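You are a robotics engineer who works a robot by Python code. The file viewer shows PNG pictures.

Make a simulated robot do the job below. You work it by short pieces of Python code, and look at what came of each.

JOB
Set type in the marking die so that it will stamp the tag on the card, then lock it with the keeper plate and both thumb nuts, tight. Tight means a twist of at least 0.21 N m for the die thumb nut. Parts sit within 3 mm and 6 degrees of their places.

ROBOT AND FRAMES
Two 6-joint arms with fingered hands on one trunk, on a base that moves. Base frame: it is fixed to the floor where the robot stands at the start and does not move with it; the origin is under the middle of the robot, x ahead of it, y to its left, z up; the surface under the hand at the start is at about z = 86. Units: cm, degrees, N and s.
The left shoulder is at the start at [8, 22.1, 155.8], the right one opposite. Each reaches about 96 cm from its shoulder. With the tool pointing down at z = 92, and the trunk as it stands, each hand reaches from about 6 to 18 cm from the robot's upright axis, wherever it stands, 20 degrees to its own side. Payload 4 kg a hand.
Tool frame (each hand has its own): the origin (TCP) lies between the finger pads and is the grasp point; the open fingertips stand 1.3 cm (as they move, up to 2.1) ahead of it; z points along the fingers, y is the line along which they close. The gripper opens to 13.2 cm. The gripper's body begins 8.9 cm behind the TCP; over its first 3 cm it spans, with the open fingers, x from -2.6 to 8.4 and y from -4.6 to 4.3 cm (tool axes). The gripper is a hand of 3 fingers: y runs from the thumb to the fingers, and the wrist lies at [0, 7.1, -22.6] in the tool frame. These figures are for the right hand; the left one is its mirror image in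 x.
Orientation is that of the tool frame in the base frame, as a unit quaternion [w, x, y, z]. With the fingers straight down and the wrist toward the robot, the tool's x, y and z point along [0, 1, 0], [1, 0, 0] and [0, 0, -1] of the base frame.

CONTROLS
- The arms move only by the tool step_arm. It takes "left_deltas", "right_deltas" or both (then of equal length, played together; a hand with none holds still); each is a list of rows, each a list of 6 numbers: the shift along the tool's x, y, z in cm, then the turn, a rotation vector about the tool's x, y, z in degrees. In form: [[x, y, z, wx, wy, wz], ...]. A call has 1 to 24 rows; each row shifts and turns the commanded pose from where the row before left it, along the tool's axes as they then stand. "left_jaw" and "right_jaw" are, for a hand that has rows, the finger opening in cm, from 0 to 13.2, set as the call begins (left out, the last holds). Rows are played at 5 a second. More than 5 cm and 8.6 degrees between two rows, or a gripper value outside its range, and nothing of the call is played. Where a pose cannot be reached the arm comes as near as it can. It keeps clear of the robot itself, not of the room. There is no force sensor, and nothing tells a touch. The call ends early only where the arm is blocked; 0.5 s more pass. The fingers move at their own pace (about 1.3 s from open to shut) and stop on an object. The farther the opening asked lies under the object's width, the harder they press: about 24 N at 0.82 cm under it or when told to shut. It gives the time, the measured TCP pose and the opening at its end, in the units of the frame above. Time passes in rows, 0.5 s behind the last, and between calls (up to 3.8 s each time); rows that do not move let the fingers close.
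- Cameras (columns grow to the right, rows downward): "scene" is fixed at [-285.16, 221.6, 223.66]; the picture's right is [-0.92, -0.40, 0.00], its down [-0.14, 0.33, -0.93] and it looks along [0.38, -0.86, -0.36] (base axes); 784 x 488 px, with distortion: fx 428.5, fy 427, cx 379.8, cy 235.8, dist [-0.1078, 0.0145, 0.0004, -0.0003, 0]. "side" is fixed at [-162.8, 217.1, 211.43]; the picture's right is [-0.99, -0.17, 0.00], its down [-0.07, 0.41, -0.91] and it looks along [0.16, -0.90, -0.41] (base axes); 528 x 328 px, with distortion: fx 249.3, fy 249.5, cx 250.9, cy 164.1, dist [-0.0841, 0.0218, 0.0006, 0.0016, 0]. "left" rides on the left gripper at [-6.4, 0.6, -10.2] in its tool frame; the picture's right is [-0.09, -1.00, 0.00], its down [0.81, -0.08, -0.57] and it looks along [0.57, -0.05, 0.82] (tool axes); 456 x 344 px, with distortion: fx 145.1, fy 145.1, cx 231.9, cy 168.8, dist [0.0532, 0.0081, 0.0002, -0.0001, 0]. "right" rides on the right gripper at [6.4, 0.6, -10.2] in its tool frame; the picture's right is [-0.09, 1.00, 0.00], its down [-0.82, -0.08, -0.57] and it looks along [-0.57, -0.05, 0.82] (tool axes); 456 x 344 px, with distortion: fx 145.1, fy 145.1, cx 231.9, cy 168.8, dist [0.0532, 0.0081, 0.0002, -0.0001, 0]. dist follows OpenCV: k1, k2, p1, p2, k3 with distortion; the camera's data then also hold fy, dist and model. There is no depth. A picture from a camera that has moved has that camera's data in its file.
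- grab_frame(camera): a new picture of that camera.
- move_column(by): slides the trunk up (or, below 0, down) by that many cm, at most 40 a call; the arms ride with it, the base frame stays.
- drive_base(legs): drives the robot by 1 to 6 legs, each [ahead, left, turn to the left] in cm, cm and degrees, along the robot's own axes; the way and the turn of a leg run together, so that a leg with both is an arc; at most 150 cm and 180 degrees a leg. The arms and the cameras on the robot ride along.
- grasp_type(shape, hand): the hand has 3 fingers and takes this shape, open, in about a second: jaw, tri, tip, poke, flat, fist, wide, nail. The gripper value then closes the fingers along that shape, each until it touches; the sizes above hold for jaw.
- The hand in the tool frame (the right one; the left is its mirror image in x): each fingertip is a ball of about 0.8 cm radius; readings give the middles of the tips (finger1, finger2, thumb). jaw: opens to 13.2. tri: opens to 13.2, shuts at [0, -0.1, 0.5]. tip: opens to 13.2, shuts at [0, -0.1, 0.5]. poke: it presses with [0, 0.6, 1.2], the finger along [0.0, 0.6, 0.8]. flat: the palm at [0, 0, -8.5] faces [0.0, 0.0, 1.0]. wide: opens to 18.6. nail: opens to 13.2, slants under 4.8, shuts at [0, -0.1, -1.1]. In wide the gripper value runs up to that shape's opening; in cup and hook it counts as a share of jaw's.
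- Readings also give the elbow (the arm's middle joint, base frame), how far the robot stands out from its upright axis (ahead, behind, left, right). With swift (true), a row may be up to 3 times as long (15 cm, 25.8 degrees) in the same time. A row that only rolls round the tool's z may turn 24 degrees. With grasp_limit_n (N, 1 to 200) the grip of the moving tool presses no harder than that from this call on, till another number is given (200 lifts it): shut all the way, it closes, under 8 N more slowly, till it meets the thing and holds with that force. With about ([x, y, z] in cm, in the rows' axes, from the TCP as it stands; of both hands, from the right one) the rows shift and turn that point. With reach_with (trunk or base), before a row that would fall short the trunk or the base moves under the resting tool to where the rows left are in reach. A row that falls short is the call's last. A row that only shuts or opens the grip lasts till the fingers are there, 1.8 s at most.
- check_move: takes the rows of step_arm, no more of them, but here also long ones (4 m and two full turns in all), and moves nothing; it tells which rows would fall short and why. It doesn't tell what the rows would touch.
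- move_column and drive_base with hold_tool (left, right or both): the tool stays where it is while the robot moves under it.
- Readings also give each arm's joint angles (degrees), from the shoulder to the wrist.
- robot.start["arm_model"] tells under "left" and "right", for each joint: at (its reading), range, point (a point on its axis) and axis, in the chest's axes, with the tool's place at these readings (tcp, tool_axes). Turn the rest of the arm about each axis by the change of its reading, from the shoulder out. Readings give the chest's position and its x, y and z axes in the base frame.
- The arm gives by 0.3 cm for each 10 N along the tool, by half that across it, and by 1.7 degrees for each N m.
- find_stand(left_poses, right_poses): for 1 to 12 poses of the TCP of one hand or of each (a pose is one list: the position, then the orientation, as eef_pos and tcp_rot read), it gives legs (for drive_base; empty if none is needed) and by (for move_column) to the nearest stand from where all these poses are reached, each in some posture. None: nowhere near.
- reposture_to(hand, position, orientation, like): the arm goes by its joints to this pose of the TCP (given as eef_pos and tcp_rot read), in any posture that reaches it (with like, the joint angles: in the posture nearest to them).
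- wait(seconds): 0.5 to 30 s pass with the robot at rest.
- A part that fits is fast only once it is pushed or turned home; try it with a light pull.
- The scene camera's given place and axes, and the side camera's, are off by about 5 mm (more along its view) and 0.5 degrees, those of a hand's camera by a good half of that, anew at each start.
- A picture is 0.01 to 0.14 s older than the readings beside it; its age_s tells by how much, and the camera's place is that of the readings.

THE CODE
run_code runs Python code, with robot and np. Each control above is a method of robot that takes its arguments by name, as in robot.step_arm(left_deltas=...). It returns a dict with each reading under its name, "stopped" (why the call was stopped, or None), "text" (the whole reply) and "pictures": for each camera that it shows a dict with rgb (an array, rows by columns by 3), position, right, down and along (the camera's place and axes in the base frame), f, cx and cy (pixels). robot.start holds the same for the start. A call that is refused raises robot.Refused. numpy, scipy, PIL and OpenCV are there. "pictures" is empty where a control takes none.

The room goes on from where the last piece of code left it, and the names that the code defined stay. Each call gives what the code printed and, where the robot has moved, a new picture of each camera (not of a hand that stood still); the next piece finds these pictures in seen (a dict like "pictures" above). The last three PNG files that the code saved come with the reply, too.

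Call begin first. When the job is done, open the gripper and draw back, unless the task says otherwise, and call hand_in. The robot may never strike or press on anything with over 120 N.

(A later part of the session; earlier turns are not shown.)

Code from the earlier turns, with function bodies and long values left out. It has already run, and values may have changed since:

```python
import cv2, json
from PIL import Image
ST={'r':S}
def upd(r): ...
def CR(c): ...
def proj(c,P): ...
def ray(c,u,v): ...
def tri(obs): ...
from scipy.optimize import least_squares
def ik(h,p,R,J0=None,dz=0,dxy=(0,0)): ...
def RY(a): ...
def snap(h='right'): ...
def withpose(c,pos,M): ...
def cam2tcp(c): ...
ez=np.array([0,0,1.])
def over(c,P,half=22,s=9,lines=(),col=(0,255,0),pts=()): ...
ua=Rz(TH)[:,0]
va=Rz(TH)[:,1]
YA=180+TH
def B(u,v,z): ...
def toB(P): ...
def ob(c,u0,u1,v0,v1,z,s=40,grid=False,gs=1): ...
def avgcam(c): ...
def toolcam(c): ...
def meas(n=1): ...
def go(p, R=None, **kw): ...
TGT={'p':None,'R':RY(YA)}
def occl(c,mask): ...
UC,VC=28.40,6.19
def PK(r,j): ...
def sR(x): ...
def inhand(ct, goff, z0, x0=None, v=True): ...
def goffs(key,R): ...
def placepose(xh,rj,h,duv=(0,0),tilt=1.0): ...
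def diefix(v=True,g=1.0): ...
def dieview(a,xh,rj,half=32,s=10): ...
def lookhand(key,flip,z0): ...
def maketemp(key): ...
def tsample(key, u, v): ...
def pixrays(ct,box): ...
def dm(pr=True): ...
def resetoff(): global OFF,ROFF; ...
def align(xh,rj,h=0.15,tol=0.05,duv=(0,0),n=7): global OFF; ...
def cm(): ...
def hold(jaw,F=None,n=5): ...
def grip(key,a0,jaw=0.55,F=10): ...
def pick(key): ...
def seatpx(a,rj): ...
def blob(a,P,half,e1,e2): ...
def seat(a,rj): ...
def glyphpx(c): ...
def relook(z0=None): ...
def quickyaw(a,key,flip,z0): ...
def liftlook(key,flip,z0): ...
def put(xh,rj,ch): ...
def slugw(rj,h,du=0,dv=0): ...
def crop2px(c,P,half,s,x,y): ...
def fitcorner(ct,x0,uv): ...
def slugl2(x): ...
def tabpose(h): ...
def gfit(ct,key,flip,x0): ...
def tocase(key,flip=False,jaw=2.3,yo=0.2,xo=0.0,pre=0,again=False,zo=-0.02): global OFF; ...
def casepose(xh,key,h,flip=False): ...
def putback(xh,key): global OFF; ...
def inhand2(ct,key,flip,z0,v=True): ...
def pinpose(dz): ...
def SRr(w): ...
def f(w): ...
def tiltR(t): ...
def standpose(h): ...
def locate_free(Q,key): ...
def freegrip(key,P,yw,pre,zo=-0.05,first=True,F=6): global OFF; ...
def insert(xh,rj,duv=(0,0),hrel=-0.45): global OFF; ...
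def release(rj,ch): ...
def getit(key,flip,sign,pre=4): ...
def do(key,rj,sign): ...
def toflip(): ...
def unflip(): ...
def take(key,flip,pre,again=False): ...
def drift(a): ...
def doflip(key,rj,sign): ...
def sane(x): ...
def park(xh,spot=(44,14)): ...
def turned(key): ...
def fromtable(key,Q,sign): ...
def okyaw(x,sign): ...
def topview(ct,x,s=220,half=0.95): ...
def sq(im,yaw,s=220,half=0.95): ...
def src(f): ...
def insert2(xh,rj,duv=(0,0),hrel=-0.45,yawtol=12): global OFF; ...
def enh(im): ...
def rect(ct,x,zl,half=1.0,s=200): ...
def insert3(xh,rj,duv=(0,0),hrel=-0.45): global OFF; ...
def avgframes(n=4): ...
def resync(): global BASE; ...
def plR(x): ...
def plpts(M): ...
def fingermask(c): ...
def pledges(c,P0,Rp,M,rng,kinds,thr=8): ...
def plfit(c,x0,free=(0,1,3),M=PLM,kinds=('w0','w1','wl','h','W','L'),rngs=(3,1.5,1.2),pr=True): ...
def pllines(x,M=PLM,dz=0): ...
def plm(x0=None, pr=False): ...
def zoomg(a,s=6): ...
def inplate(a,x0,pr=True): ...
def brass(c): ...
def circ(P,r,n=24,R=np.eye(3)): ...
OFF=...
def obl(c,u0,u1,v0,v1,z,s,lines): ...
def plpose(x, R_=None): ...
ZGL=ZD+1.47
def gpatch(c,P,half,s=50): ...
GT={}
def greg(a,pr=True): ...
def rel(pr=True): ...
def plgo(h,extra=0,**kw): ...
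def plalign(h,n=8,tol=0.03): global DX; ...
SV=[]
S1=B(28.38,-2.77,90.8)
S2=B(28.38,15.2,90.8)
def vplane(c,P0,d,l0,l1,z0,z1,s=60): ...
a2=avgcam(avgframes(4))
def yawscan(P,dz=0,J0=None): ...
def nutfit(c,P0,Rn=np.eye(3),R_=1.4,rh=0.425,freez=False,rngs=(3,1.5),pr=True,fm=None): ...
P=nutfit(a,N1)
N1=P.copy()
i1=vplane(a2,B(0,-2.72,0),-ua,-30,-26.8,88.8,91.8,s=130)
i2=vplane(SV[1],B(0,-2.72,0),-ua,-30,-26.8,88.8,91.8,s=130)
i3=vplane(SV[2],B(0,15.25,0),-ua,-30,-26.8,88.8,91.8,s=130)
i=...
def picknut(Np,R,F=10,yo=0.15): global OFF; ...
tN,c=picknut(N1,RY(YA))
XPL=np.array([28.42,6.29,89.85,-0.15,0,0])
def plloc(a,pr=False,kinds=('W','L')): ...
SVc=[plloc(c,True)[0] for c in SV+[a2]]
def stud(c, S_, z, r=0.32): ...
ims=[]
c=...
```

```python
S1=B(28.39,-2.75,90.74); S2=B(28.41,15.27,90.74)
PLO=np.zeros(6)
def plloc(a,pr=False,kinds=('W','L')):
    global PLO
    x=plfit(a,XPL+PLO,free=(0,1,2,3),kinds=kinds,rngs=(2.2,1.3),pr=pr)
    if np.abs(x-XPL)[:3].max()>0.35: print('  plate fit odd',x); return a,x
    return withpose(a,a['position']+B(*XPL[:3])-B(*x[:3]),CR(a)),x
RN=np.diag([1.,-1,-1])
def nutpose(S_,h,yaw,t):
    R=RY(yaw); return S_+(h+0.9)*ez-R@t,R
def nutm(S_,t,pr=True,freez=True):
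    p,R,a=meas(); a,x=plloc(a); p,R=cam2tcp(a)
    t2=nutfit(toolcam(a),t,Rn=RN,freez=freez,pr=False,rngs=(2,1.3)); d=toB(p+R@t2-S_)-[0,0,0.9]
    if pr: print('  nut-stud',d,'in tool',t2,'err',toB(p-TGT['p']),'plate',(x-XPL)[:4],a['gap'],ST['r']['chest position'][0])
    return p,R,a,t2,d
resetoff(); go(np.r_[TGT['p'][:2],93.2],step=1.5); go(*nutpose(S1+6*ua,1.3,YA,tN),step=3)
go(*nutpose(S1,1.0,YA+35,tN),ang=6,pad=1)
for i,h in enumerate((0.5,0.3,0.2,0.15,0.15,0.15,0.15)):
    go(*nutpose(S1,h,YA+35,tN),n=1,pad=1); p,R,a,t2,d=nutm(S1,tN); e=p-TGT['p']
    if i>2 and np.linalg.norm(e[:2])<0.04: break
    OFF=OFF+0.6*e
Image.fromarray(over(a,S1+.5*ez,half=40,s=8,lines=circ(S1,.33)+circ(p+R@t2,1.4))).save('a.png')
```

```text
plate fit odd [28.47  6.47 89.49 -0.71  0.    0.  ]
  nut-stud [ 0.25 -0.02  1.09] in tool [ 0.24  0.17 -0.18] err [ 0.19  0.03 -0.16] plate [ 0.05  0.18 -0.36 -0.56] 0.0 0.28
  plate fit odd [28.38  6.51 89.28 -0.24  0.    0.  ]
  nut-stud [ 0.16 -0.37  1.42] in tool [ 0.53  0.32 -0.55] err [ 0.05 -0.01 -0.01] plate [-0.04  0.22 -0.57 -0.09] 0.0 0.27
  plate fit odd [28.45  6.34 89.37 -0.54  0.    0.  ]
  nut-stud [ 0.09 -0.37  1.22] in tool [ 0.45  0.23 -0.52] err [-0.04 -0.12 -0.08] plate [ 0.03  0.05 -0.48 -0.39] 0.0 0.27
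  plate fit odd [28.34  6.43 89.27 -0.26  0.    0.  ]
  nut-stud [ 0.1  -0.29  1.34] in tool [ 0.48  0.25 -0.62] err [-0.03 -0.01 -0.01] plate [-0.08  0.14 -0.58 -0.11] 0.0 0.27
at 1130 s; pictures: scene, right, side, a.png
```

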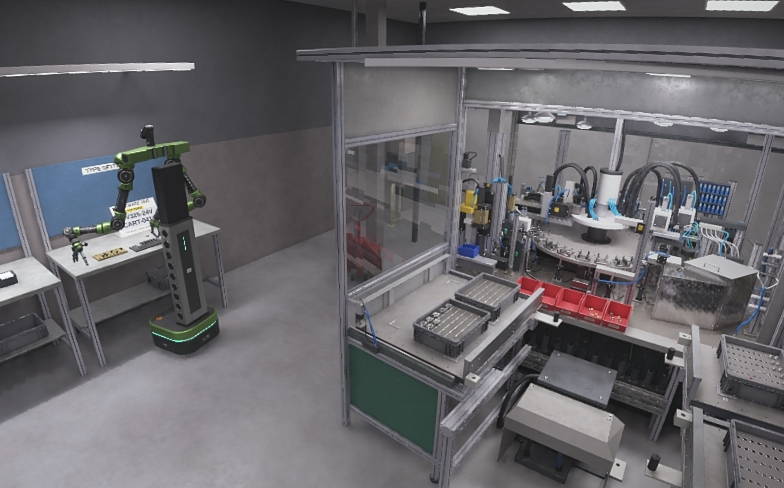

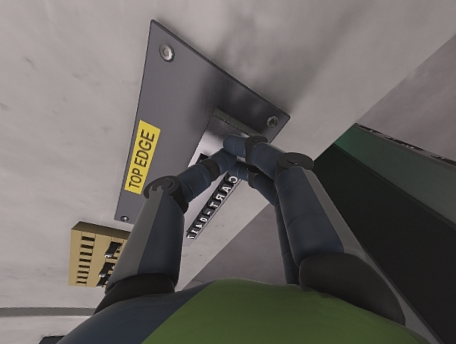

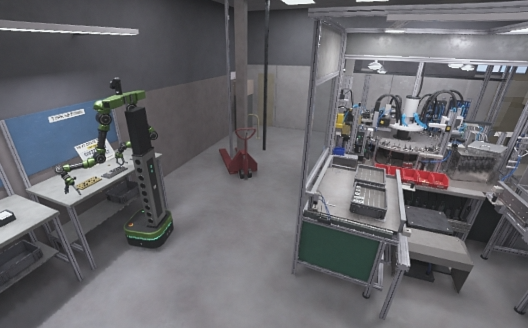

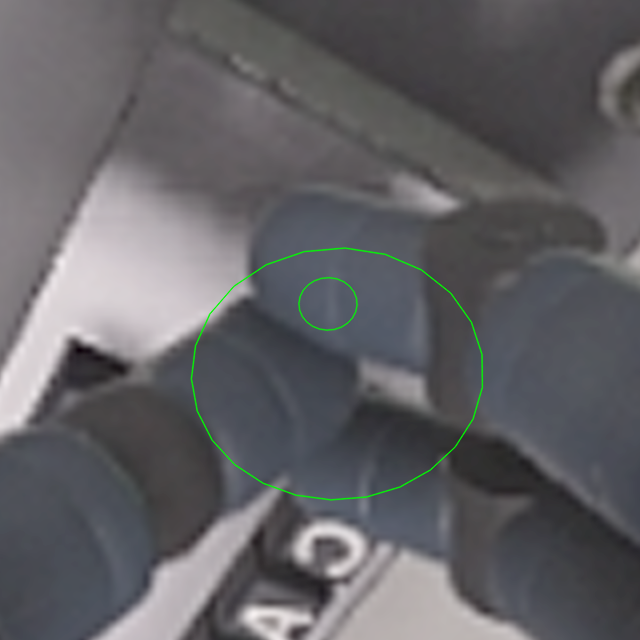

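```python
resetoff(); go(TGT['p']+[0,0,3]); go(B(36,-4,100),RY(YA),jaw=10,ang=8); go(B(44,-2,102),RY(YA),pad=2)
p,R,a=meas()
Image.fromarray(ob(a,15,72,-22,35,86.5,s=16,grid=True,gs=5)).save('a.png')
```

```text
at 1133 s; pictures: scene, right, side, a.png
```

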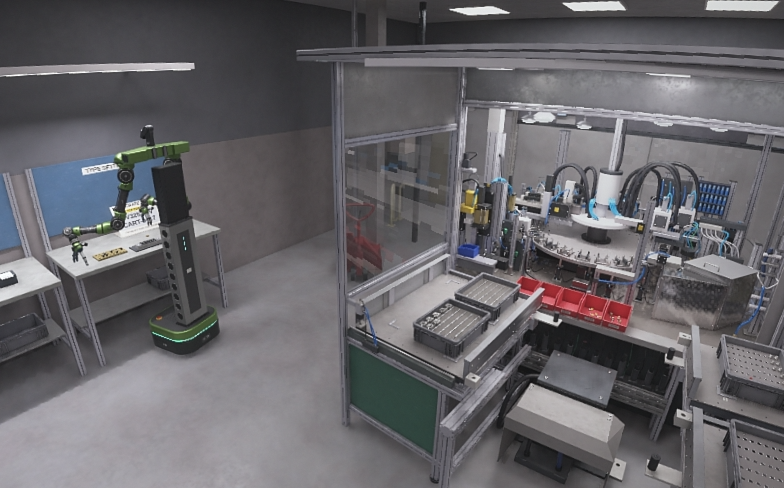

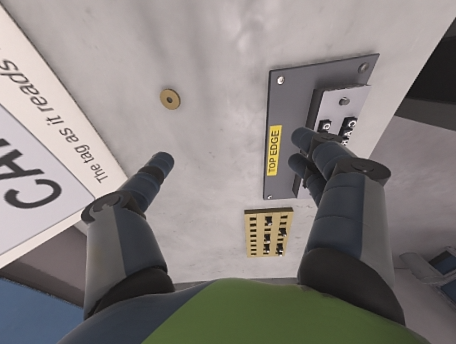

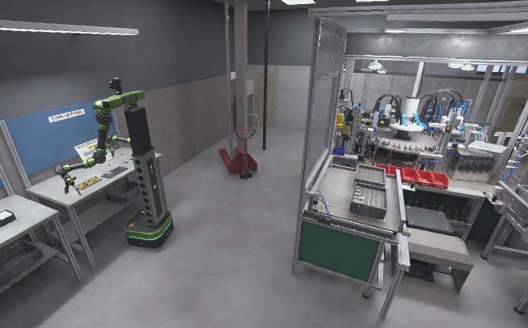

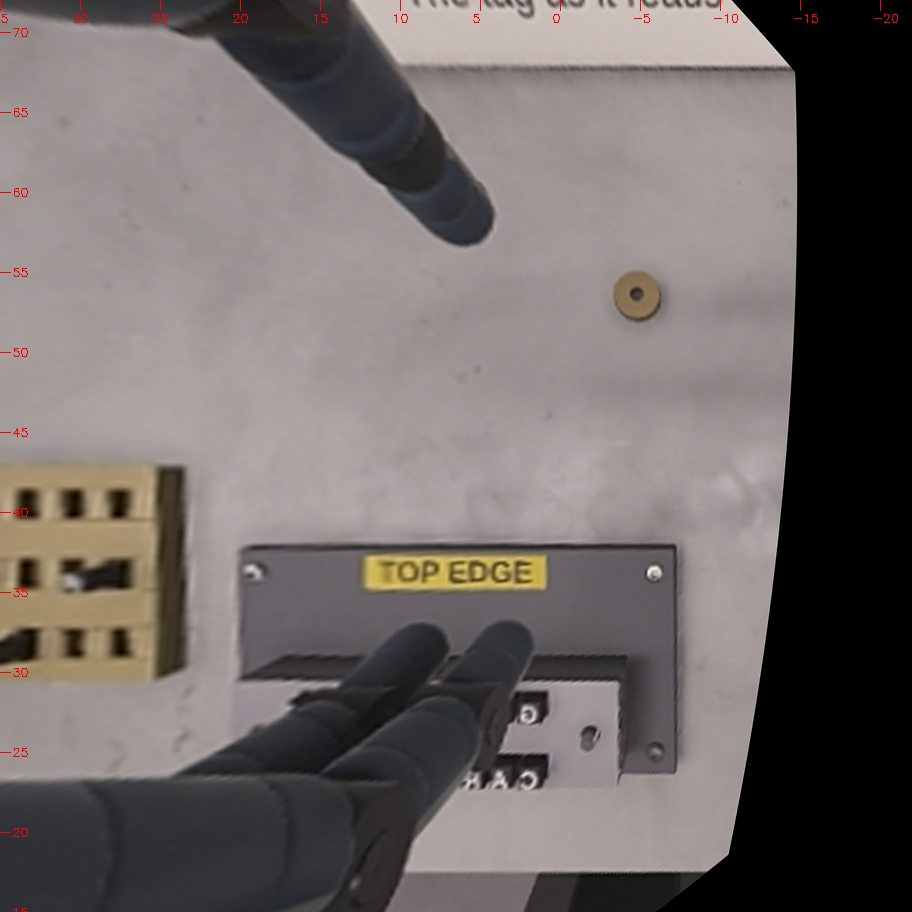

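```python
upd(robot.grasp_type(shape='nail',hand='right')); hold(3.8,n=6)
go(B(53.5,-5.0,89.5),RY(YA),pad=2); p,R,a=meas(); N1=nutfit(a,B(53.55,-5.05,86.76),rngs=(5,2.5,1.3)); print(toB(N1))
def tonut(Np,R,yo=0.15,zc=85.75,jaw=3.8):
    global OFF
    resetoff(); PC=np.r_[Np[:2],0]-yo*R[:,1]
    for z in (1.4,0.8,0.5,0.35,0.25,0.2):
        go(PC+(zc+z)*ez,R,jaw=jaw,n=2 if z>.6 else 1,pad=1); p,R_,a=meas(); P=nutfit(a,Np,pr=False,freez=True); e=p-(P-Np)-TGT['p']; print(z,toB(e),a['gap'])
        if z<0.4 and np.linalg.norm(e[:2])<0.05: break
        OFF=OFF+0.55*e
    for z in (0.0,-0.15,-0.3):
        go(PC+(zc+z)*ez,R,n=1,pad=1); p,R_,a=meas(); P=nutfit(a,Np,pr=False,freez=True); e=p-(P-Np)-TGT['p']; print(z,toB(e),a['gap'],ST['r']['chest position'][0])
        if e[2]>0.15: break
    return PC
def nutin(t,pr=True):
    c=toolcam(snap()); t=nutfit(c,t,Rn=RN,freez=True,pr=pr)
    if pr: print('   in tool',t,c['tips'].tolist(),c['gap'])
    return t,c
PC=tonut(N1,RY(YA))
hold(0,5,n=8); p,R,a=meas(); tN,c=nutin(R.T@(N1-p)); ims=[enh(over(c,tN,half=30,s=7))]
go(PC+86.3*ez,RY(YA),n=2,pad=1); tN,c=nutin(tN); ims.append(enh(over(c,tN,half=30,s=7)))
hold(0,5,n=15); tN,c=nutin(tN); ims.append(enh(over(c,tN,half=30,s=7)))
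Image.fromarray(np.hstack(ims)).save('a.png')
```

```text
nut 72 24 r 1.414 0.417 rms 0.16
[53.59 -4.82 86.76]
1.4 [ 0.01  0.16 -0.19] 3.8
0.8 [ 0.15  0.01 -0.08] 3.8
0.5 [ 0.04 -0.1   0.02] 3.8
0.35 [0.01 0.   0.05] 3.8
0.0 [-0.01 -0.06  0.08] 3.8 0.31
-0.15 [ 0.06 -0.05  0.07] 3.9 0.3
-0.3 [ 0.04 -0.05  0.33] 3.77 0.33
  nut 63 24 r 1.4 0.417 rms 0.39
   in tool [-0.    0.07 -1.04] [[1.25, 1.75, -1.05], [-1.21, 1.88, -1.1], [-0.01, -2.02, -1.33]] 2.28
  nut 64 24 r 1.4 0.417 rms 0.44
   in tool [-0.05  0.06 -0.94] [[1.25, 1.75, -1.05], [-1.21, 1.88, -1.1], [0.03, -1.9, -1.17]] 2.19
  nut 62 24 r 1.4 0.416 rms 0.39
   in tool [-0.05  0.06 -0.94] [[1.25, 1.75, -1.05], [-1.21, 1.88, -1.1], [0.03, -1.9, -1.17]] 2.19
at 1150 s; pictures: scene, right, side, a.png
```

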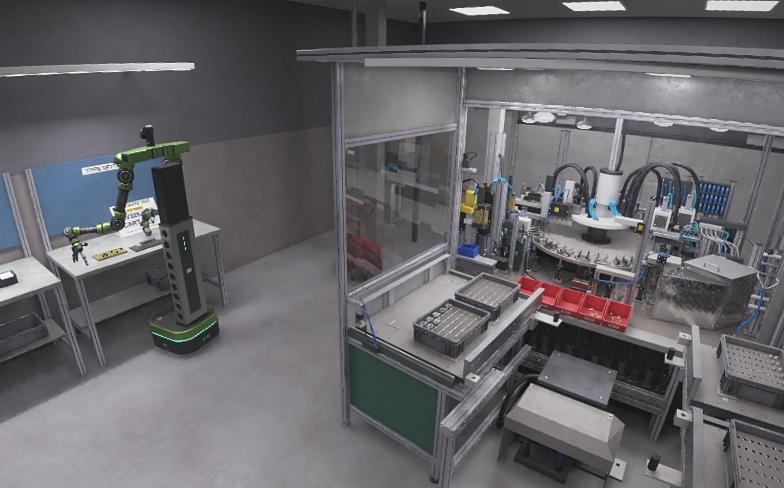

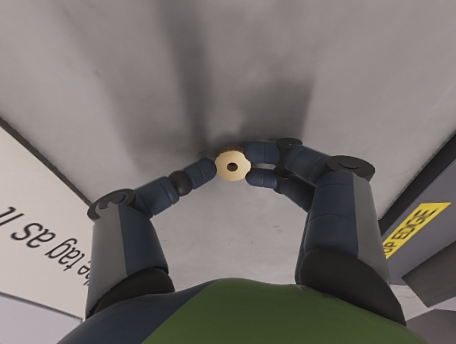

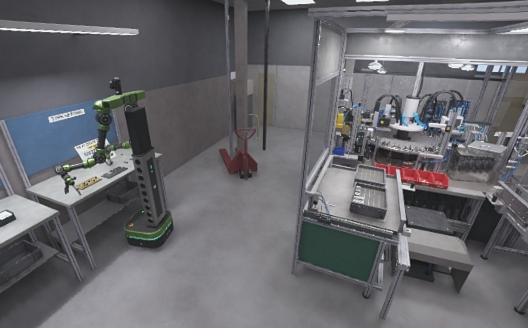

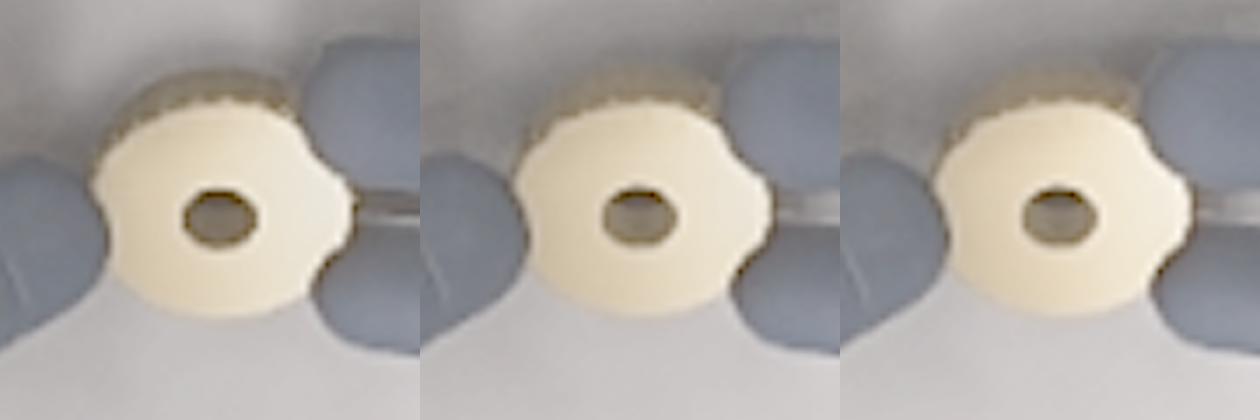

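```python
for k in range(2):
    go(PC+86.4*ez-5*ua,RY(YA),n=2); go(PC+86.9*ez-5*ua,RY(YA-25),ang=8); go(PC+86.4*ez,RY(YA),n=4,pad=1)
    tN,c=nutin(tN)
Image.fromarray(enh(over(c,tN,half=30,s=9,lines=circ(tN,1.4)+circ(tN,.41)+circ(tN+[0,0,.9],1.4)))).save('a.png')
```

```text
nut 61 24 r 1.4 0.417 rms 0.39
   in tool [-0.06  0.09 -0.9 ] [[1.25, 1.75, -1.05], [-1.21, 1.82, -1.01], [-0.02, -1.9, -1.4]] 2.17
  nut 59 24 r 1.4 0.42 rms 0.36
   in tool [-0.07  0.08 -0.89] [[1.25, 1.75, -1.05], [-1.21, 1.82, -1.01], [-0.02, -1.9, -1.4]] 2.14
at 1159 s; pictures: scene, side, a.png
```

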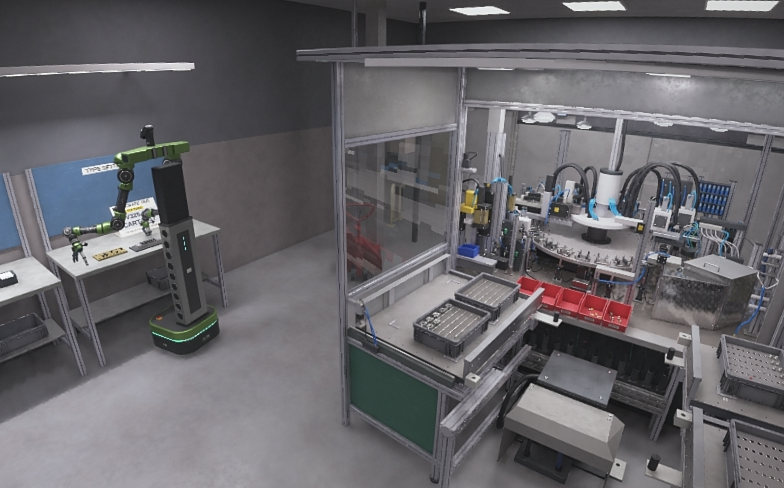

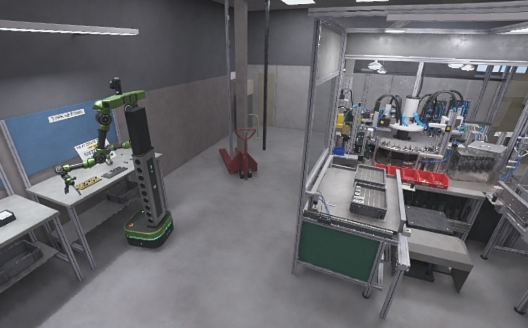

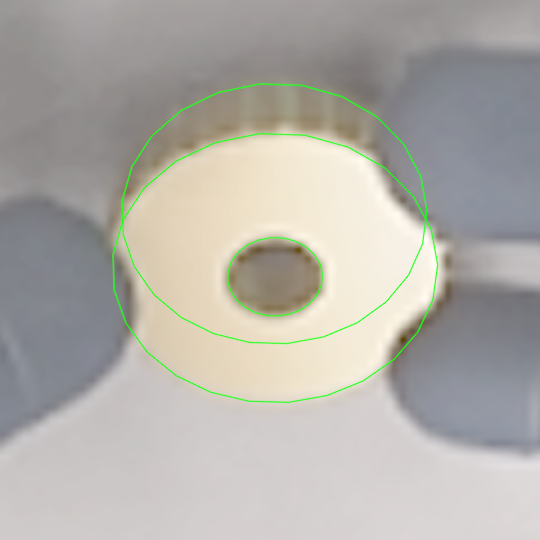

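```python
Q=B(43,-6,0)
go(Q+86.3*ez,RY(YA),step=3); go(Q+85.8*ez,RY(YA),n=2,pad=1); tN,c=nutin(tN); hold(3.6,n=3); go(Q+89*ez,step=1.2,pad=1)
p,R,a=meas(); N1=nutfit(a,np.r_[(p+R@tN)[:2],86.76]); print(toB(N1)); av=[avgcam(avgframes(3))]
go(B(36.2,-12,89),RY(YA),jaw=6,pad=2); av.append(avgcam(avgframes(3)))
go(B(36.2,-11,91),RY(YA)); go(B(37,-1,91),RY(YA),pad=2); av.append(avgcam(avgframes(3)))
SC=B(36.2,-6.1,86.9)
Image.fromarray(np.hstack([enh(over(c,SC,half=20,s=10)) for c in av])).save('a.png')
Image.fromarray(np.hstack([obl(av[2],34,38.5,-8.5,-4,87.0,80,[]),vplane(av[1],B(0,-6.1,0),-ua,-38.5,-34,84.5,89,s=80),vplane(av[0],B(36.2,0,0),va,-8.5,-4,84.5,89,s=80)])).save('b.png')
print([toB(c['position']) for c in av])
```

```text
nut 62 24 r 1.4 0.418 rms 0.4
   in tool [-0.07  0.07 -0.89] [[1.25, 1.75, -1.05], [-1.21, 1.82, -1.01], [-0.02, -1.9, -1.4]] 2.12
  nut 72 24 r 1.422 0.409 rms 0.18
[42.83 -6.19 86.76]
[array([ 42.45, -12.4 ,  99.36]), array([ 35.59, -18.17,  99.15]), array([ 36.49,  -7.41, 101.29])]
at 1167 s; pictures: scene, right, side, a.png, b.png
```

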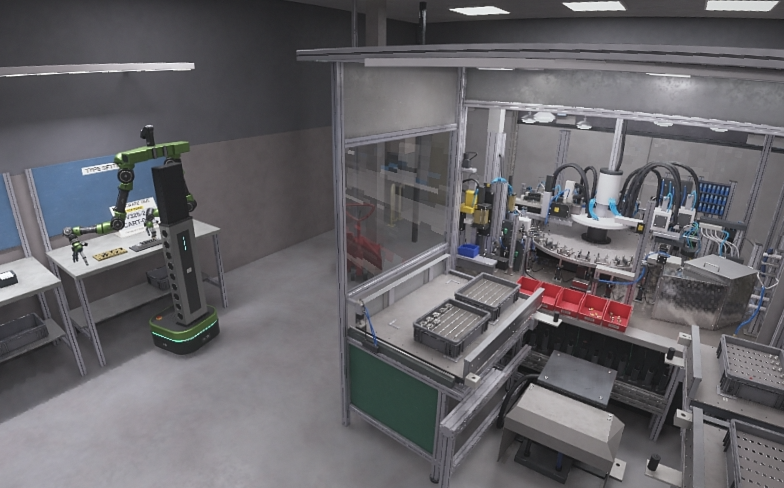

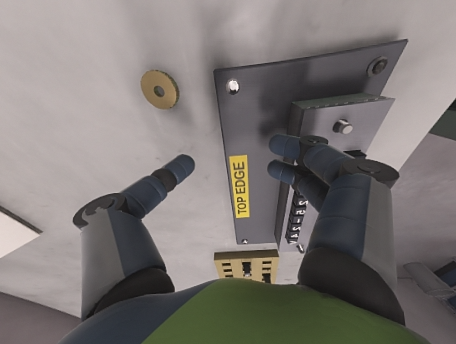

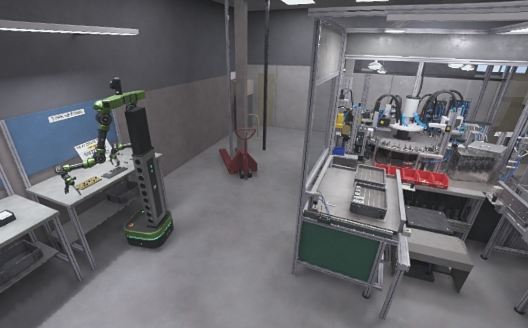

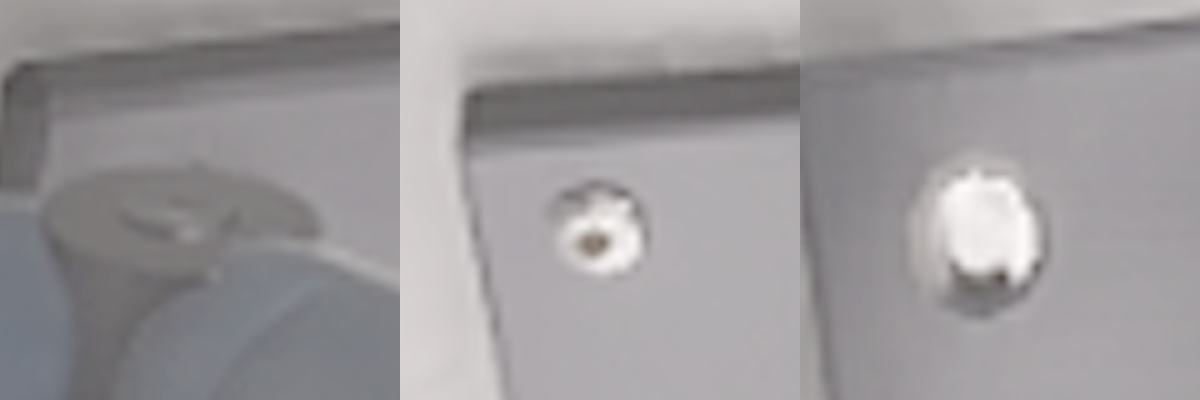

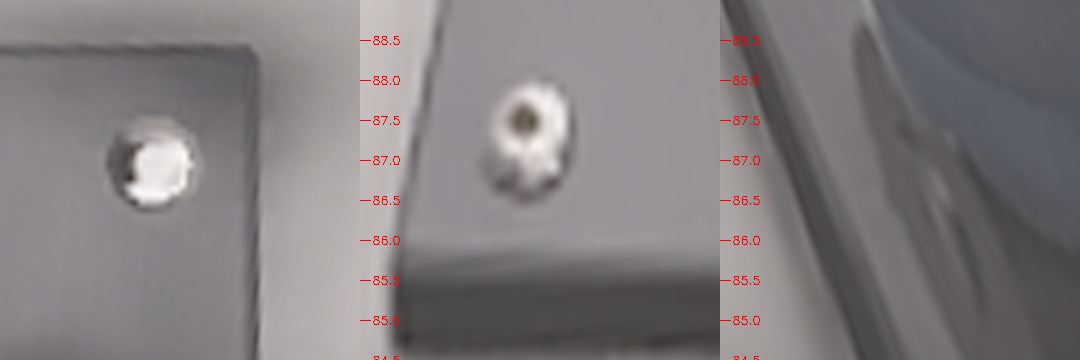

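```python
def pxof(c,P,dx,dy,half,s):
    u,v=proj(c,P); return (int(u)-half+(dx+.5)/s-.5,int(v)-half+(dy+.5)/s-.5)
# screw top centre in views 1 and 2, base plate corner in views 1 and 2
qa=pxof(av[1],SC,597-400,238,20,10); qb=pxof(av[2],SC,979-800,232,20,10)
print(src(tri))
def tri2(obs):
    A=np.zeros((3,3)); b=np.zeros(3)
    for c,q in obs:
        d=ray(c,*q); d=d/np.linalg.norm(d); M=np.eye(3)-np.outer(d,d); A+=M; b+=M@c['position']
    return np.linalg.solve(A,b)
SCT=tri2([(av[1],qa),(av[2],qb)]); print('screw top',toB(SCT))
print('corner',toB(tri2([(av[1],pxof(av[1],SC,468-400,150,20,10)),(av[2],pxof(av[2],SC,790-800,72,20,10))])))
print([ik('right',np.r_[SCT[:2],z],RY(YA+20)) for z in (87,90)],ik('right',np.r_[N1[:2],85.7],RY(YA+20)))
```

```text
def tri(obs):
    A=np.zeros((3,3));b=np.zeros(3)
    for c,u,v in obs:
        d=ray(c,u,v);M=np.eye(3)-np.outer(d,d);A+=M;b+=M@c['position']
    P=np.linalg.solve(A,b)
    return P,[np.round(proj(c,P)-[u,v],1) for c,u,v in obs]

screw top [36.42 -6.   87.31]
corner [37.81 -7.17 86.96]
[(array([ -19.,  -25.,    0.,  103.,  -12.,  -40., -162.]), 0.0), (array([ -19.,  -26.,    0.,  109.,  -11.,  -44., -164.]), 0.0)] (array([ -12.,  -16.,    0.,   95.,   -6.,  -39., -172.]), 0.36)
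at 1167 s; pictures: none, as the robot has not moved
```

```python
R10=RY(YA+10); R20=RY(YA+20)
go(np.r_[N1[:2],91],R10,jaw=3.8)
PC=tonut(N1,R10)
hold(0,4,n=7); p,R,a=meas(); tN,c=nutin(R.T@(N1-p))
def ontop(T,h,R,t): return T+(h+0.9)*ez-R@t,R
OFF=OFF*[1,1,0]
go(PC+87.75*ez,R10,n=3); go(*ontop(SCT,0.4,R20,tN),n=4,pad=1); tN,c=nutin(tN)
for h in (0.15,-0.05,-0.2,-0.35,-0.5):
    go(*ontop(SCT,h,R20,tN),n=1,pad=0); p,R,a=meas(); t,c=nutin(tN,False); e=p-TGT['p']; print(h,toB(e),t,toB(p+R@t-SCT),c['gap'],ST['r']['chest position'][0])
    if h>0: OFF=OFF+0.6*e*[1,1,0]
    if e[2]>0.15 or t[2]<tN[2]-0.1: break
Image.fromarray(enh(over(c,tN,half=40,s=7))).save('a.png')
```

```text
1.4 [-0.1  -0.18 -0.08] 3.78
0.8 [-0.02 -0.07 -0.05] 3.78
0.5 [-0.03 -0.03 -0.01] 3.78
0.35 [ 0.04  0.08 -0.03] 3.78
0.25 [0.04 0.07 0.02] 3.78
0.2 [0.06 0.05 0.08] 3.78
0.0 [0.03 0.05 0.21] 3.79 0.22
  nut 62 24 r 1.4 0.411 rms 0.35
   in tool [ 0.04  0.11 -1.02] [[1.19, 1.92, -1.2], [-1.14, 1.92, -1.12], [0.02, -1.93, -1.2]] 2.18
  nut 63 24 r 1.4 0.412 rms 0.37
   in tool [ 0.05  0.12 -1.02] [[1.19, 1.92, -1.2], [-1.18, 2.0, -1.04], [0.02, -1.93, -1.2]] 2.16
0.15 [-0.05  0.04  0.02] [ 0.05  0.12 -1.02] [-0.05  0.04  1.07] 2.16 0.24
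-0.05 [-0.09 -0.01 -0.01] [ 0.05  0.12 -1.02] [-0.08 -0.01  0.85] 2.16 0.24
-0.2 [-0.04 -0.07  0.04] [ 0.03  0.13 -1.  ] [-0.04 -0.05  0.72] 2.16 0.23
-0.35 [-0.04 -0.03  0.11] [ 0.05  0.13 -1.09] [-0.04 -0.04  0.73] 2.17 0.18
-0.5 [-0.05 -0.02  0.22] [ 0.06  0.14 -1.11] [-0.05 -0.03  0.71] 2.18 0.18
at 1180 s; pictures: scene, right, side, a.png
```

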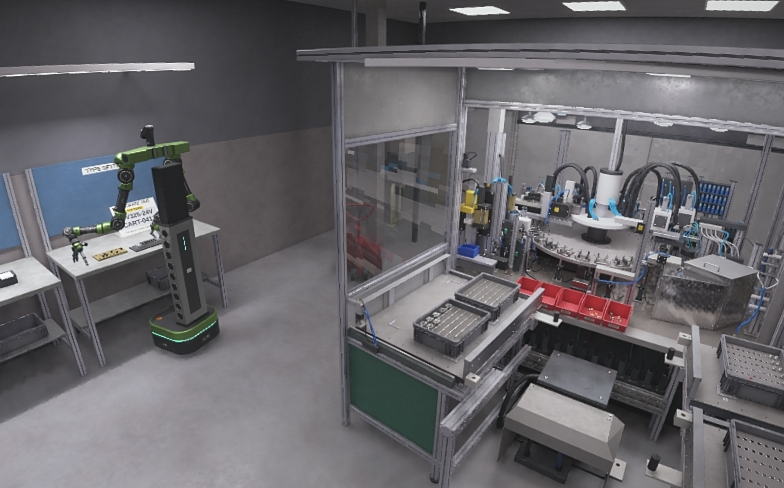

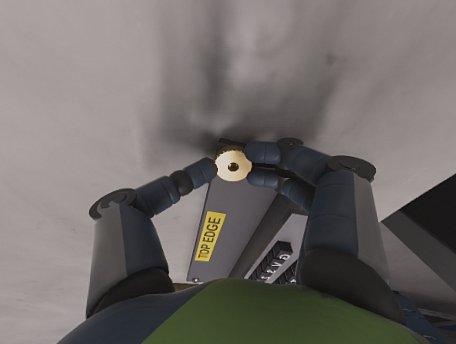

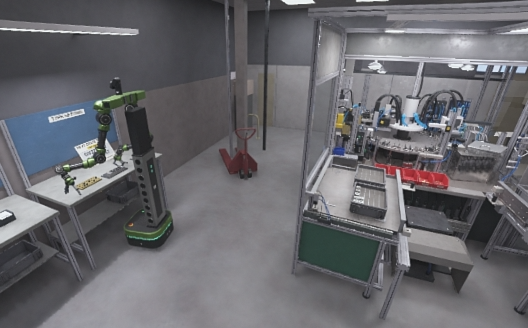

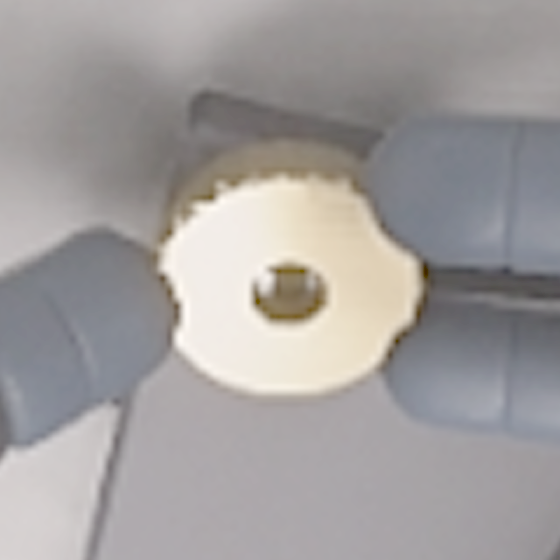

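```python
def greg(a,pr=True,vmax=13.5,thr=0.8):
    fm=fingermask(a); O=[]
    for k,T in GT.items():
        P=PK(*k)+1.47*ez; I,uv=gpatch(a,P,0.86)
        if uv[...,1].min()<1 or uv[...,0].min()<1 or uv[...,0].max()>454: continue
        if np.linalg.norm((P-a['position'])[:2])>vmax: continue
        M=cv2.matchTemplate(I,T,cv2.TM_CCOEFF_NORMED); i,j=np.unravel_index(M.argmax(),M.shape)
        if M[i,j]<thr or min(i,j)==0 or max(i,j)==M.shape[0]-1: continue
        sub=lambda m0,m1,m2:0.5*(m0-m2)/(m0-2*m1+m2)
        O.append((k[0],k[1],toB(P)[0]-UC,toB(P)[1]-VC,(i+sub(*M[i-1:i+2,j])-20)/50,(j+sub(*M[i,j-1:j+2])-20)/50))
    if len(O)<2:
        if pr: print('  few glyphs')
        return None
    O=np.array(O); cb=toB(a['position'])-[UC,VC,ZGL]
    def f(w):
        th=np.radians(w[2]); k=w[3]/cb[2]
        return np.r_[(w[0]-th*O[:,3]+k*(O[:,2]-cb[0])-O[:,4])/.02,(w[1]+th*O[:,2]+k*(O[:,3]-cb[1])-O[:,5])/.025,w[2]/.1,(w[3]-.08)/.05]
    s=least_squares(f,np.zeros(4),loss='soft_l1')
    if pr: print('  glyphs',[(int(o[0]),int(o[1])) for o in O],np.round(s.x,3),'rms',np.round(np.sqrt(np.mean(f(s.x)[:-2]**2))*.022,3))
    return s.x
def shiftat(w,S_):
    b=toB(S_)-[UC,VC,0]; th=np.radians(w[2]); return (w[0]-th*b[1])*ua+(w[1]+th*b[0])*va+w[3]*ez
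for c,S_ in ((SVc[0],S1),(SVc[4],S1),(SVc[3],S2),(SVc[2],S2)):
    w=greg(c)
    if w is not None: print(toB(S_-shiftat(w,S_)))
```

```text
glyphs [(0, 4), (0, 5), (0, 6), (0, 7), (0, 8), (1, 4), (1, 5), (1, 6), (1, 7), (1, 8)] [ 0.04 -0.03 -0.04  0.04] rms 0.031
[28.35 -2.72 90.7 ]
  few glyphs
  glyphs [(0, 0), (0, 1), (0, 2), (1, 0), (1, 1), (1, 2)] [ 0.02  0.04 -0.01 -0.01] rms 0.01
[28.39 15.23 90.75]
  glyphs [(0, 0), (0, 1), (0, 2), (0, 3), (0, 4), (0, 5), (0, 6), (0, 7), (1, 0), (1, 1), (1, 2), (1, 3), (1, 4), (1, 5), (1, 6), (1, 7)] [0.03 0.03 0.01 0.04] rms 0.023
[28.38 15.24 90.7 ]
at 1180 s; pictures: none, as the robot has not moved
```

```python
S1g=B(28.36,-2.73,90.71); S2g=B(28.385,15.235,90.72)
def nutm(S_,t,pr=True,freez=True):
    p,R,a=meas(); w=greg(a,False)
    if w is not None: p=p-shiftat(w,S_)
    t2=nutfit(toolcam(a),t,Rn=RN,freez=freez,pr=False,rngs=(2,1.3)); d=toB(p+R@t2-S_)-[0,0,0.9]
    if pr: print('  nut-stud',d,'in tool',t2,'err',toB(p-TGT['p']),'w',w,a['gap'],ST['r']['chest position'][0])
    return p,R,a,t2,d
def hover(S_,yaw,t,hs=(0.45,0.3,0.2,0.15,0.15,0.15)):
    global OFF
    for i,h in enumerate(hs):
        go(*nutpose(S_,h,yaw,t),n=1,pad=1); p,R,a,t2,d=nutm(S_,t); e=B(d[0],d[1],d[2]-h)
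        if a['gap']<1.5: print('LOST'); return None,a
        t=t2
        if i>1 and np.linalg.norm(e[:2])<0.04: break
        OFF=OFF+0.6*e
    return t,a
go(*ontop(SCT,0.2,R20,tN),n=2); t0,c0=nutin(tN); hold(0,4,n=12); t1,c1=nutin(t0)
if abs(t1[2]-t0[2])<0.03 and c1['gap']>2.12:
    tN=t1; resetoff()
    go(*ontop(SCT,4.1,R20,tN),step=0.9); go(*nutpose(S1g,0.7,YA+32,tN),step=1.6)
    tN,a=hover(S1g,YA+32,tN)
    Image.fromarray(enh(over(a,S1g+.5*ez,half=40,s=8))).save('a.png')
```

```text
nut 64 24 r 1.4 0.412 rms 0.3
   in tool [ 0.02  0.05 -0.98] [[1.19, 1.76, -1.09], [-1.09, 1.92, -1.06], [0.0, -1.96, -1.02]] 2.1
  nut 62 24 r 1.4 0.411 rms 0.38
   in tool [ 0.08  0.11 -1.05] [[1.15, 1.78, -1.07], [-1.17, 1.87, -0.96], [0.03, -1.89, -1.24]] 2.04
at 1184 s; pictures: scene, right, side
```

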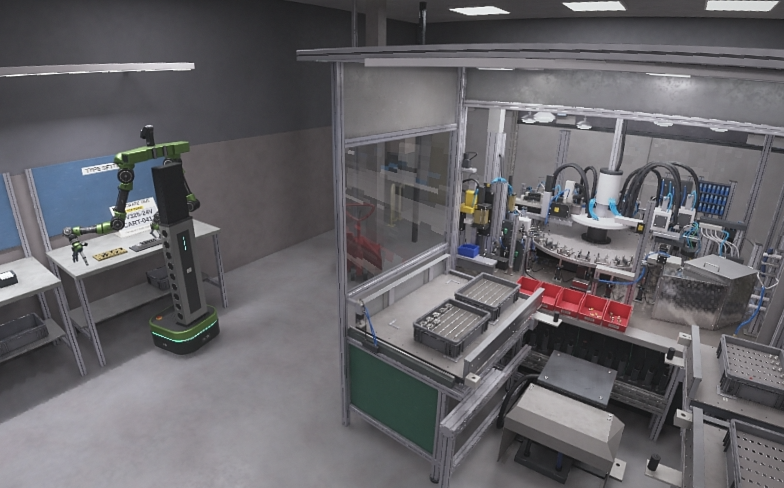

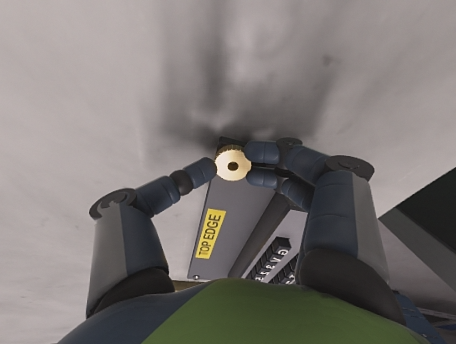

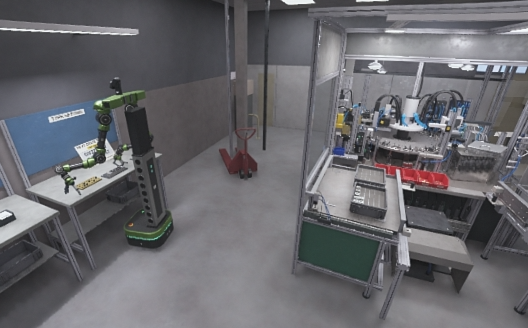

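```python
ims=[enh(over(c0,tN,half=26,s=8)),enh(over(c1,tN,half=26,s=8))]
tN=t1
CN=B(37.25,-6.75,87.12)
go(*ontop(CN,0.3,R20,tN),n=2); go(*ontop(CN,-0.12,R20,tN),n=2,pad=1); p,R,a=meas(); t,c=nutin(tN); print(toB(p-TGT['p']),toB(p+R@t))
ims.append(enh(over(c,tN,half=26,s=8)))
Image.fromarray(np.hstack(ims)).save('a.png')
Image.fromarray(obl(a,33,41,-11,-3,87.1,70,circ(np.r_[(p+R@t)[:2],87.1],.2))).save('b.png')
```

```text
nut 63 24 r 1.4 0.408 rms 0.37
   in tool [ 0.07  0.1  -1.1 ] [[1.21, 1.79, -1.09], [-1.22, 1.9, -1.07], [0.03, -1.89, -1.24]] 2.07
[ 0.04 -0.07  0.08] [37.3  -6.8  88.03]
at 1186 s; pictures: scene, right, side, a.png, b.png
```

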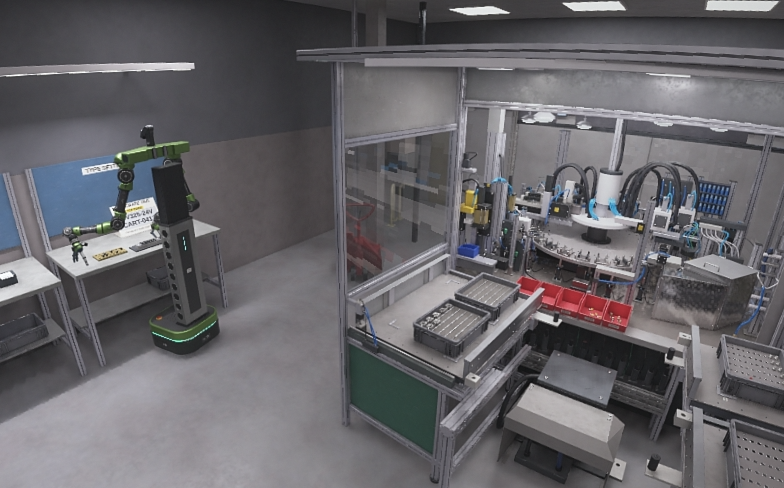

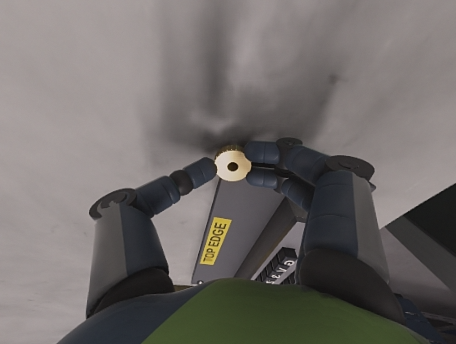

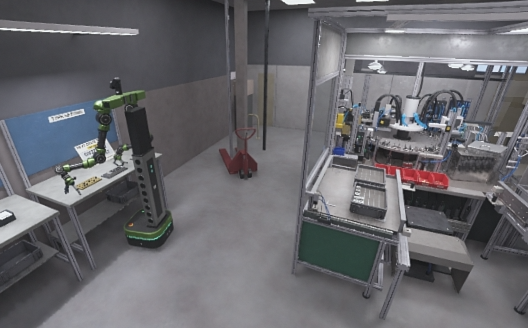

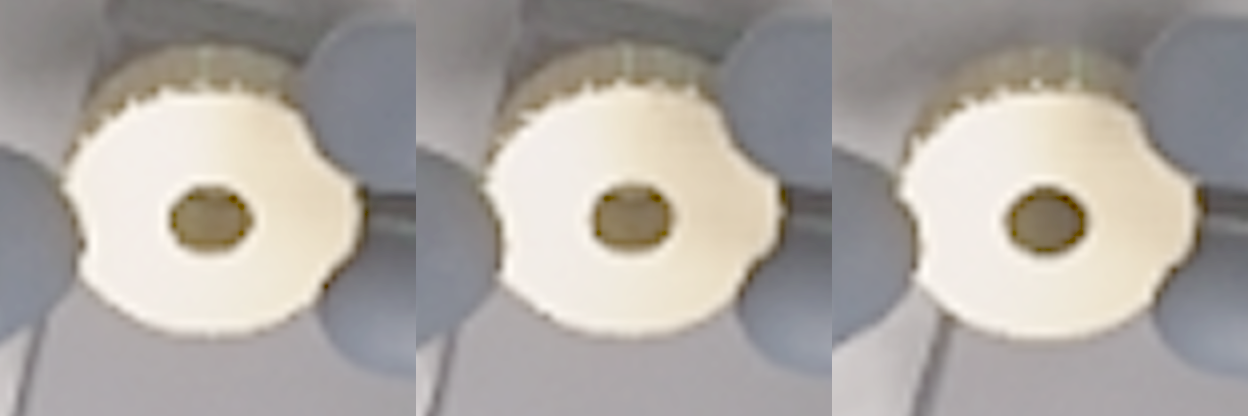

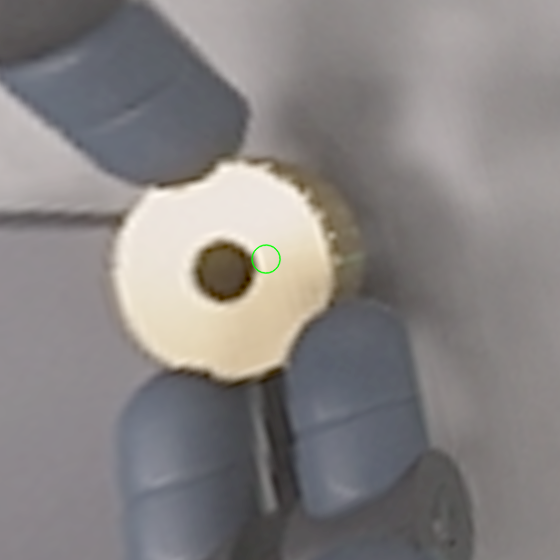

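```python
hold(3.4,n=4); p,R,a=meas(); NC=nutfit(a,np.r_[(p+R@t)[:2],88.03]); print(toB(NC))
PC=np.r_[NC[:2],0]-0.13*R20[:,1]
for z in (87.15,87.15,86.85,86.7):
    go(PC+z*ez,R20,n=1,pad=1); p,R,a=meas(); P=nutfit(a,NC,pr=False,freez=True); e=p-(P-NC)-TGT['p']; print(z,toB(e),a['tips'][:,2],ST['r']['chest position'][0])
    if z>87: OFF=OFF+0.6*e*[1,1,0]
hold(0,4,n=7); p,R,a=meas(); tN,c=nutin(R.T@(NC-p)); ims=[enh(over(c,tN,half=26,s=6))]
go(*ontop(CN-0.7*ua+0.5*va,0.35,R20,tN),n=3)
for k in range(6):
    go(TGT['p']+[0,0,0.3*(-1)**k],n=1,pad=17); t,c=nutin(tN,False); print(ST['r']['clock'],t,c['gap'],c['tips'][:,1:].tolist())
    if k in (0,2,5): ims.append(enh(over(c,tN,half=26,s=6)))
    if c['gap']<1.7: break
Image.fromarray(np.hstack(ims)).save('a.png')
```

```text
nut 72 24 r 1.401 0.407 rms 0.2
[37.24 -6.85 88.03]
87.15 [-0.03 -0.1  -0.06] [-1.11 -0.91 -1.17] 0.42
87.15 [-0.01 -0.1  -0.07] [-1.11 -1.13 -1.17] 0.23
86.85 [0.05 0.   0.01] [-1.11 -1.13 -1.17] 0.22
86.7 [0.02 0.03 0.09] [-1.11 -1.25 -1.17] 0.19
  nut 65 24 r 1.4 0.411 rms 0.34
   in tool [ 0.06  0.14 -1.29] [[1.14, 1.86, -1.01], [-1.21, 1.98, -1.24], [0.05, -1.89, -1.21]] 2.15
1196.7 [-0.01  0.09 -1.18] 2.14 [[1.82, -1.14], [1.87, -1.2], [-1.89, -1.21]]
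1200.4 [ 0.06  0.11 -1.25] 2.1 [[1.75, -0.97], [1.87, -1.2], [-1.89, -1.21]]
1204.1 [ 0.05  0.11 -1.24] 2.1 [[1.75, -0.97], [1.87, -1.2], [-1.89, -1.21]]
1207.8 [-0.02  0.1  -1.17] 2.13 [[1.77, -1.04], [1.87, -1.2], [-1.89, -1.21]]
1211.5 [-0.01  0.1  -1.18] 2.15 [[1.77, -1.04], [1.87, -1.2], [-1.89, -1.21]]
1215.2 [ 0.07  0.11 -1.26] 2.13 [[1.75, -1.0], [1.87, -1.2], [-1.89, -1.21]]
at 1215 s; pictures: scene, right, side, a.png
```

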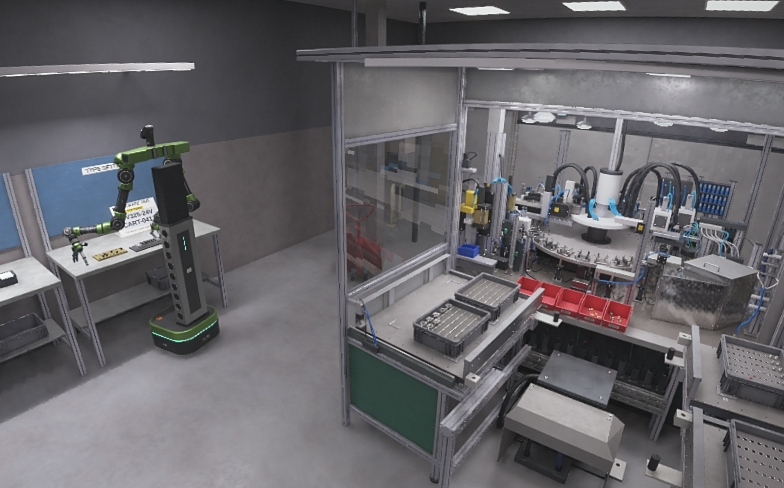

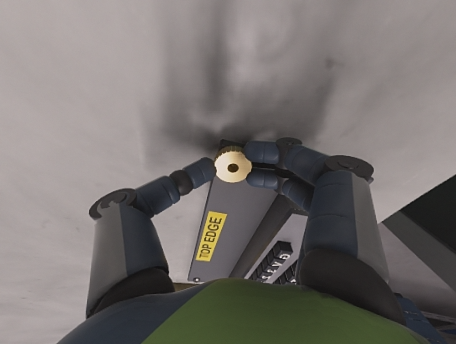

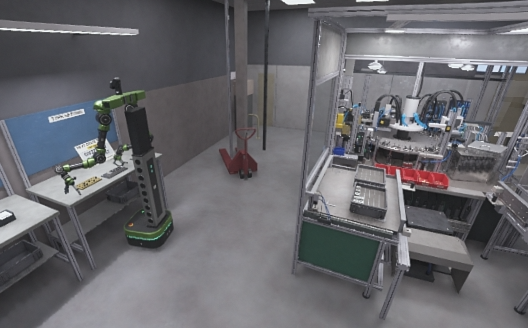

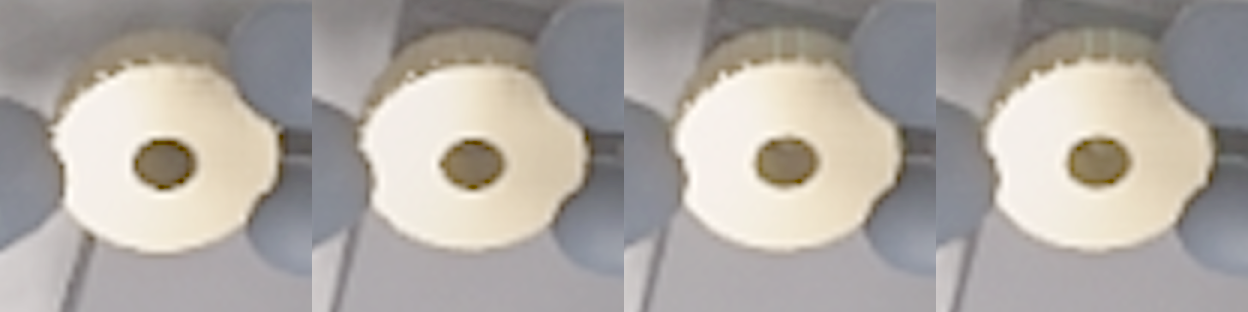

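```python
tN=np.array([0.025,0.105,-1.21])
def hover(S_,yaw,t,hs=(0.45,0.3,0.2,0.15,0.15,0.15)):
    global OFF
    for i,h in enumerate(hs):
        go(*nutpose(S_,h,yaw,t),n=1,pad=1); p,R,a,t2,d=nutm(S_,t,freez=False); e=B(d[0],d[1],d[2]-h)
        if a['gap']<1.5: print('LOST'); return t,a
        if i>1 and np.linalg.norm(e[:2])<0.04: break
        OFF=OFF+0.6*e
    return t2,a
resetoff()
go(np.r_[TGT['p'][:2],nutpose(S1g,0.9,YA+32,tN)[0][2]],step=0.9); go(*nutpose(S1g,0.9,YA+32,tN),step=1.6)
t,a=hover(S1g,YA+32,tN)
Image.fromarray(enh(over(a,S1g+.5*ez,half=45,s=8))).save('a.png')
```

```text
nut-stud [ 0.15 -0.15  0.35] in tool [ 0.03  0.11 -1.21] err [ 0.15 -0.14 -0.1 ] w [ 0.07 -0.08  0.01  0.1 ] 2.13 0.21
  nut-stud [ 0.01 -0.09  0.18] in tool [ 0.03  0.11 -1.21] err [ 0.01 -0.09 -0.12] w [-0.08 -0.    0.04  0.11] 2.13 0.21
  nut-stud [0.01 0.05 0.15] in tool [ 0.03  0.11 -1.21] err [ 0.01  0.06 -0.05] w [0.04 0.04 0.03 0.15] 2.13 0.21
  nut-stud [0.01 0.08 0.16] in tool [ 0.01  0.1  -1.21] err [0.02 0.06 0.01] w [0.04 0.05 0.04 0.14] 2.12 0.2
  nut-stud [-0.03  0.01  0.19] in tool [ 0.01  0.1  -1.21] err [-0.03 -0.02  0.04] w [-0.   -0.02  0.02  0.11] 2.12 0.2
at 1222 s; pictures: scene, right, side, a.png
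```

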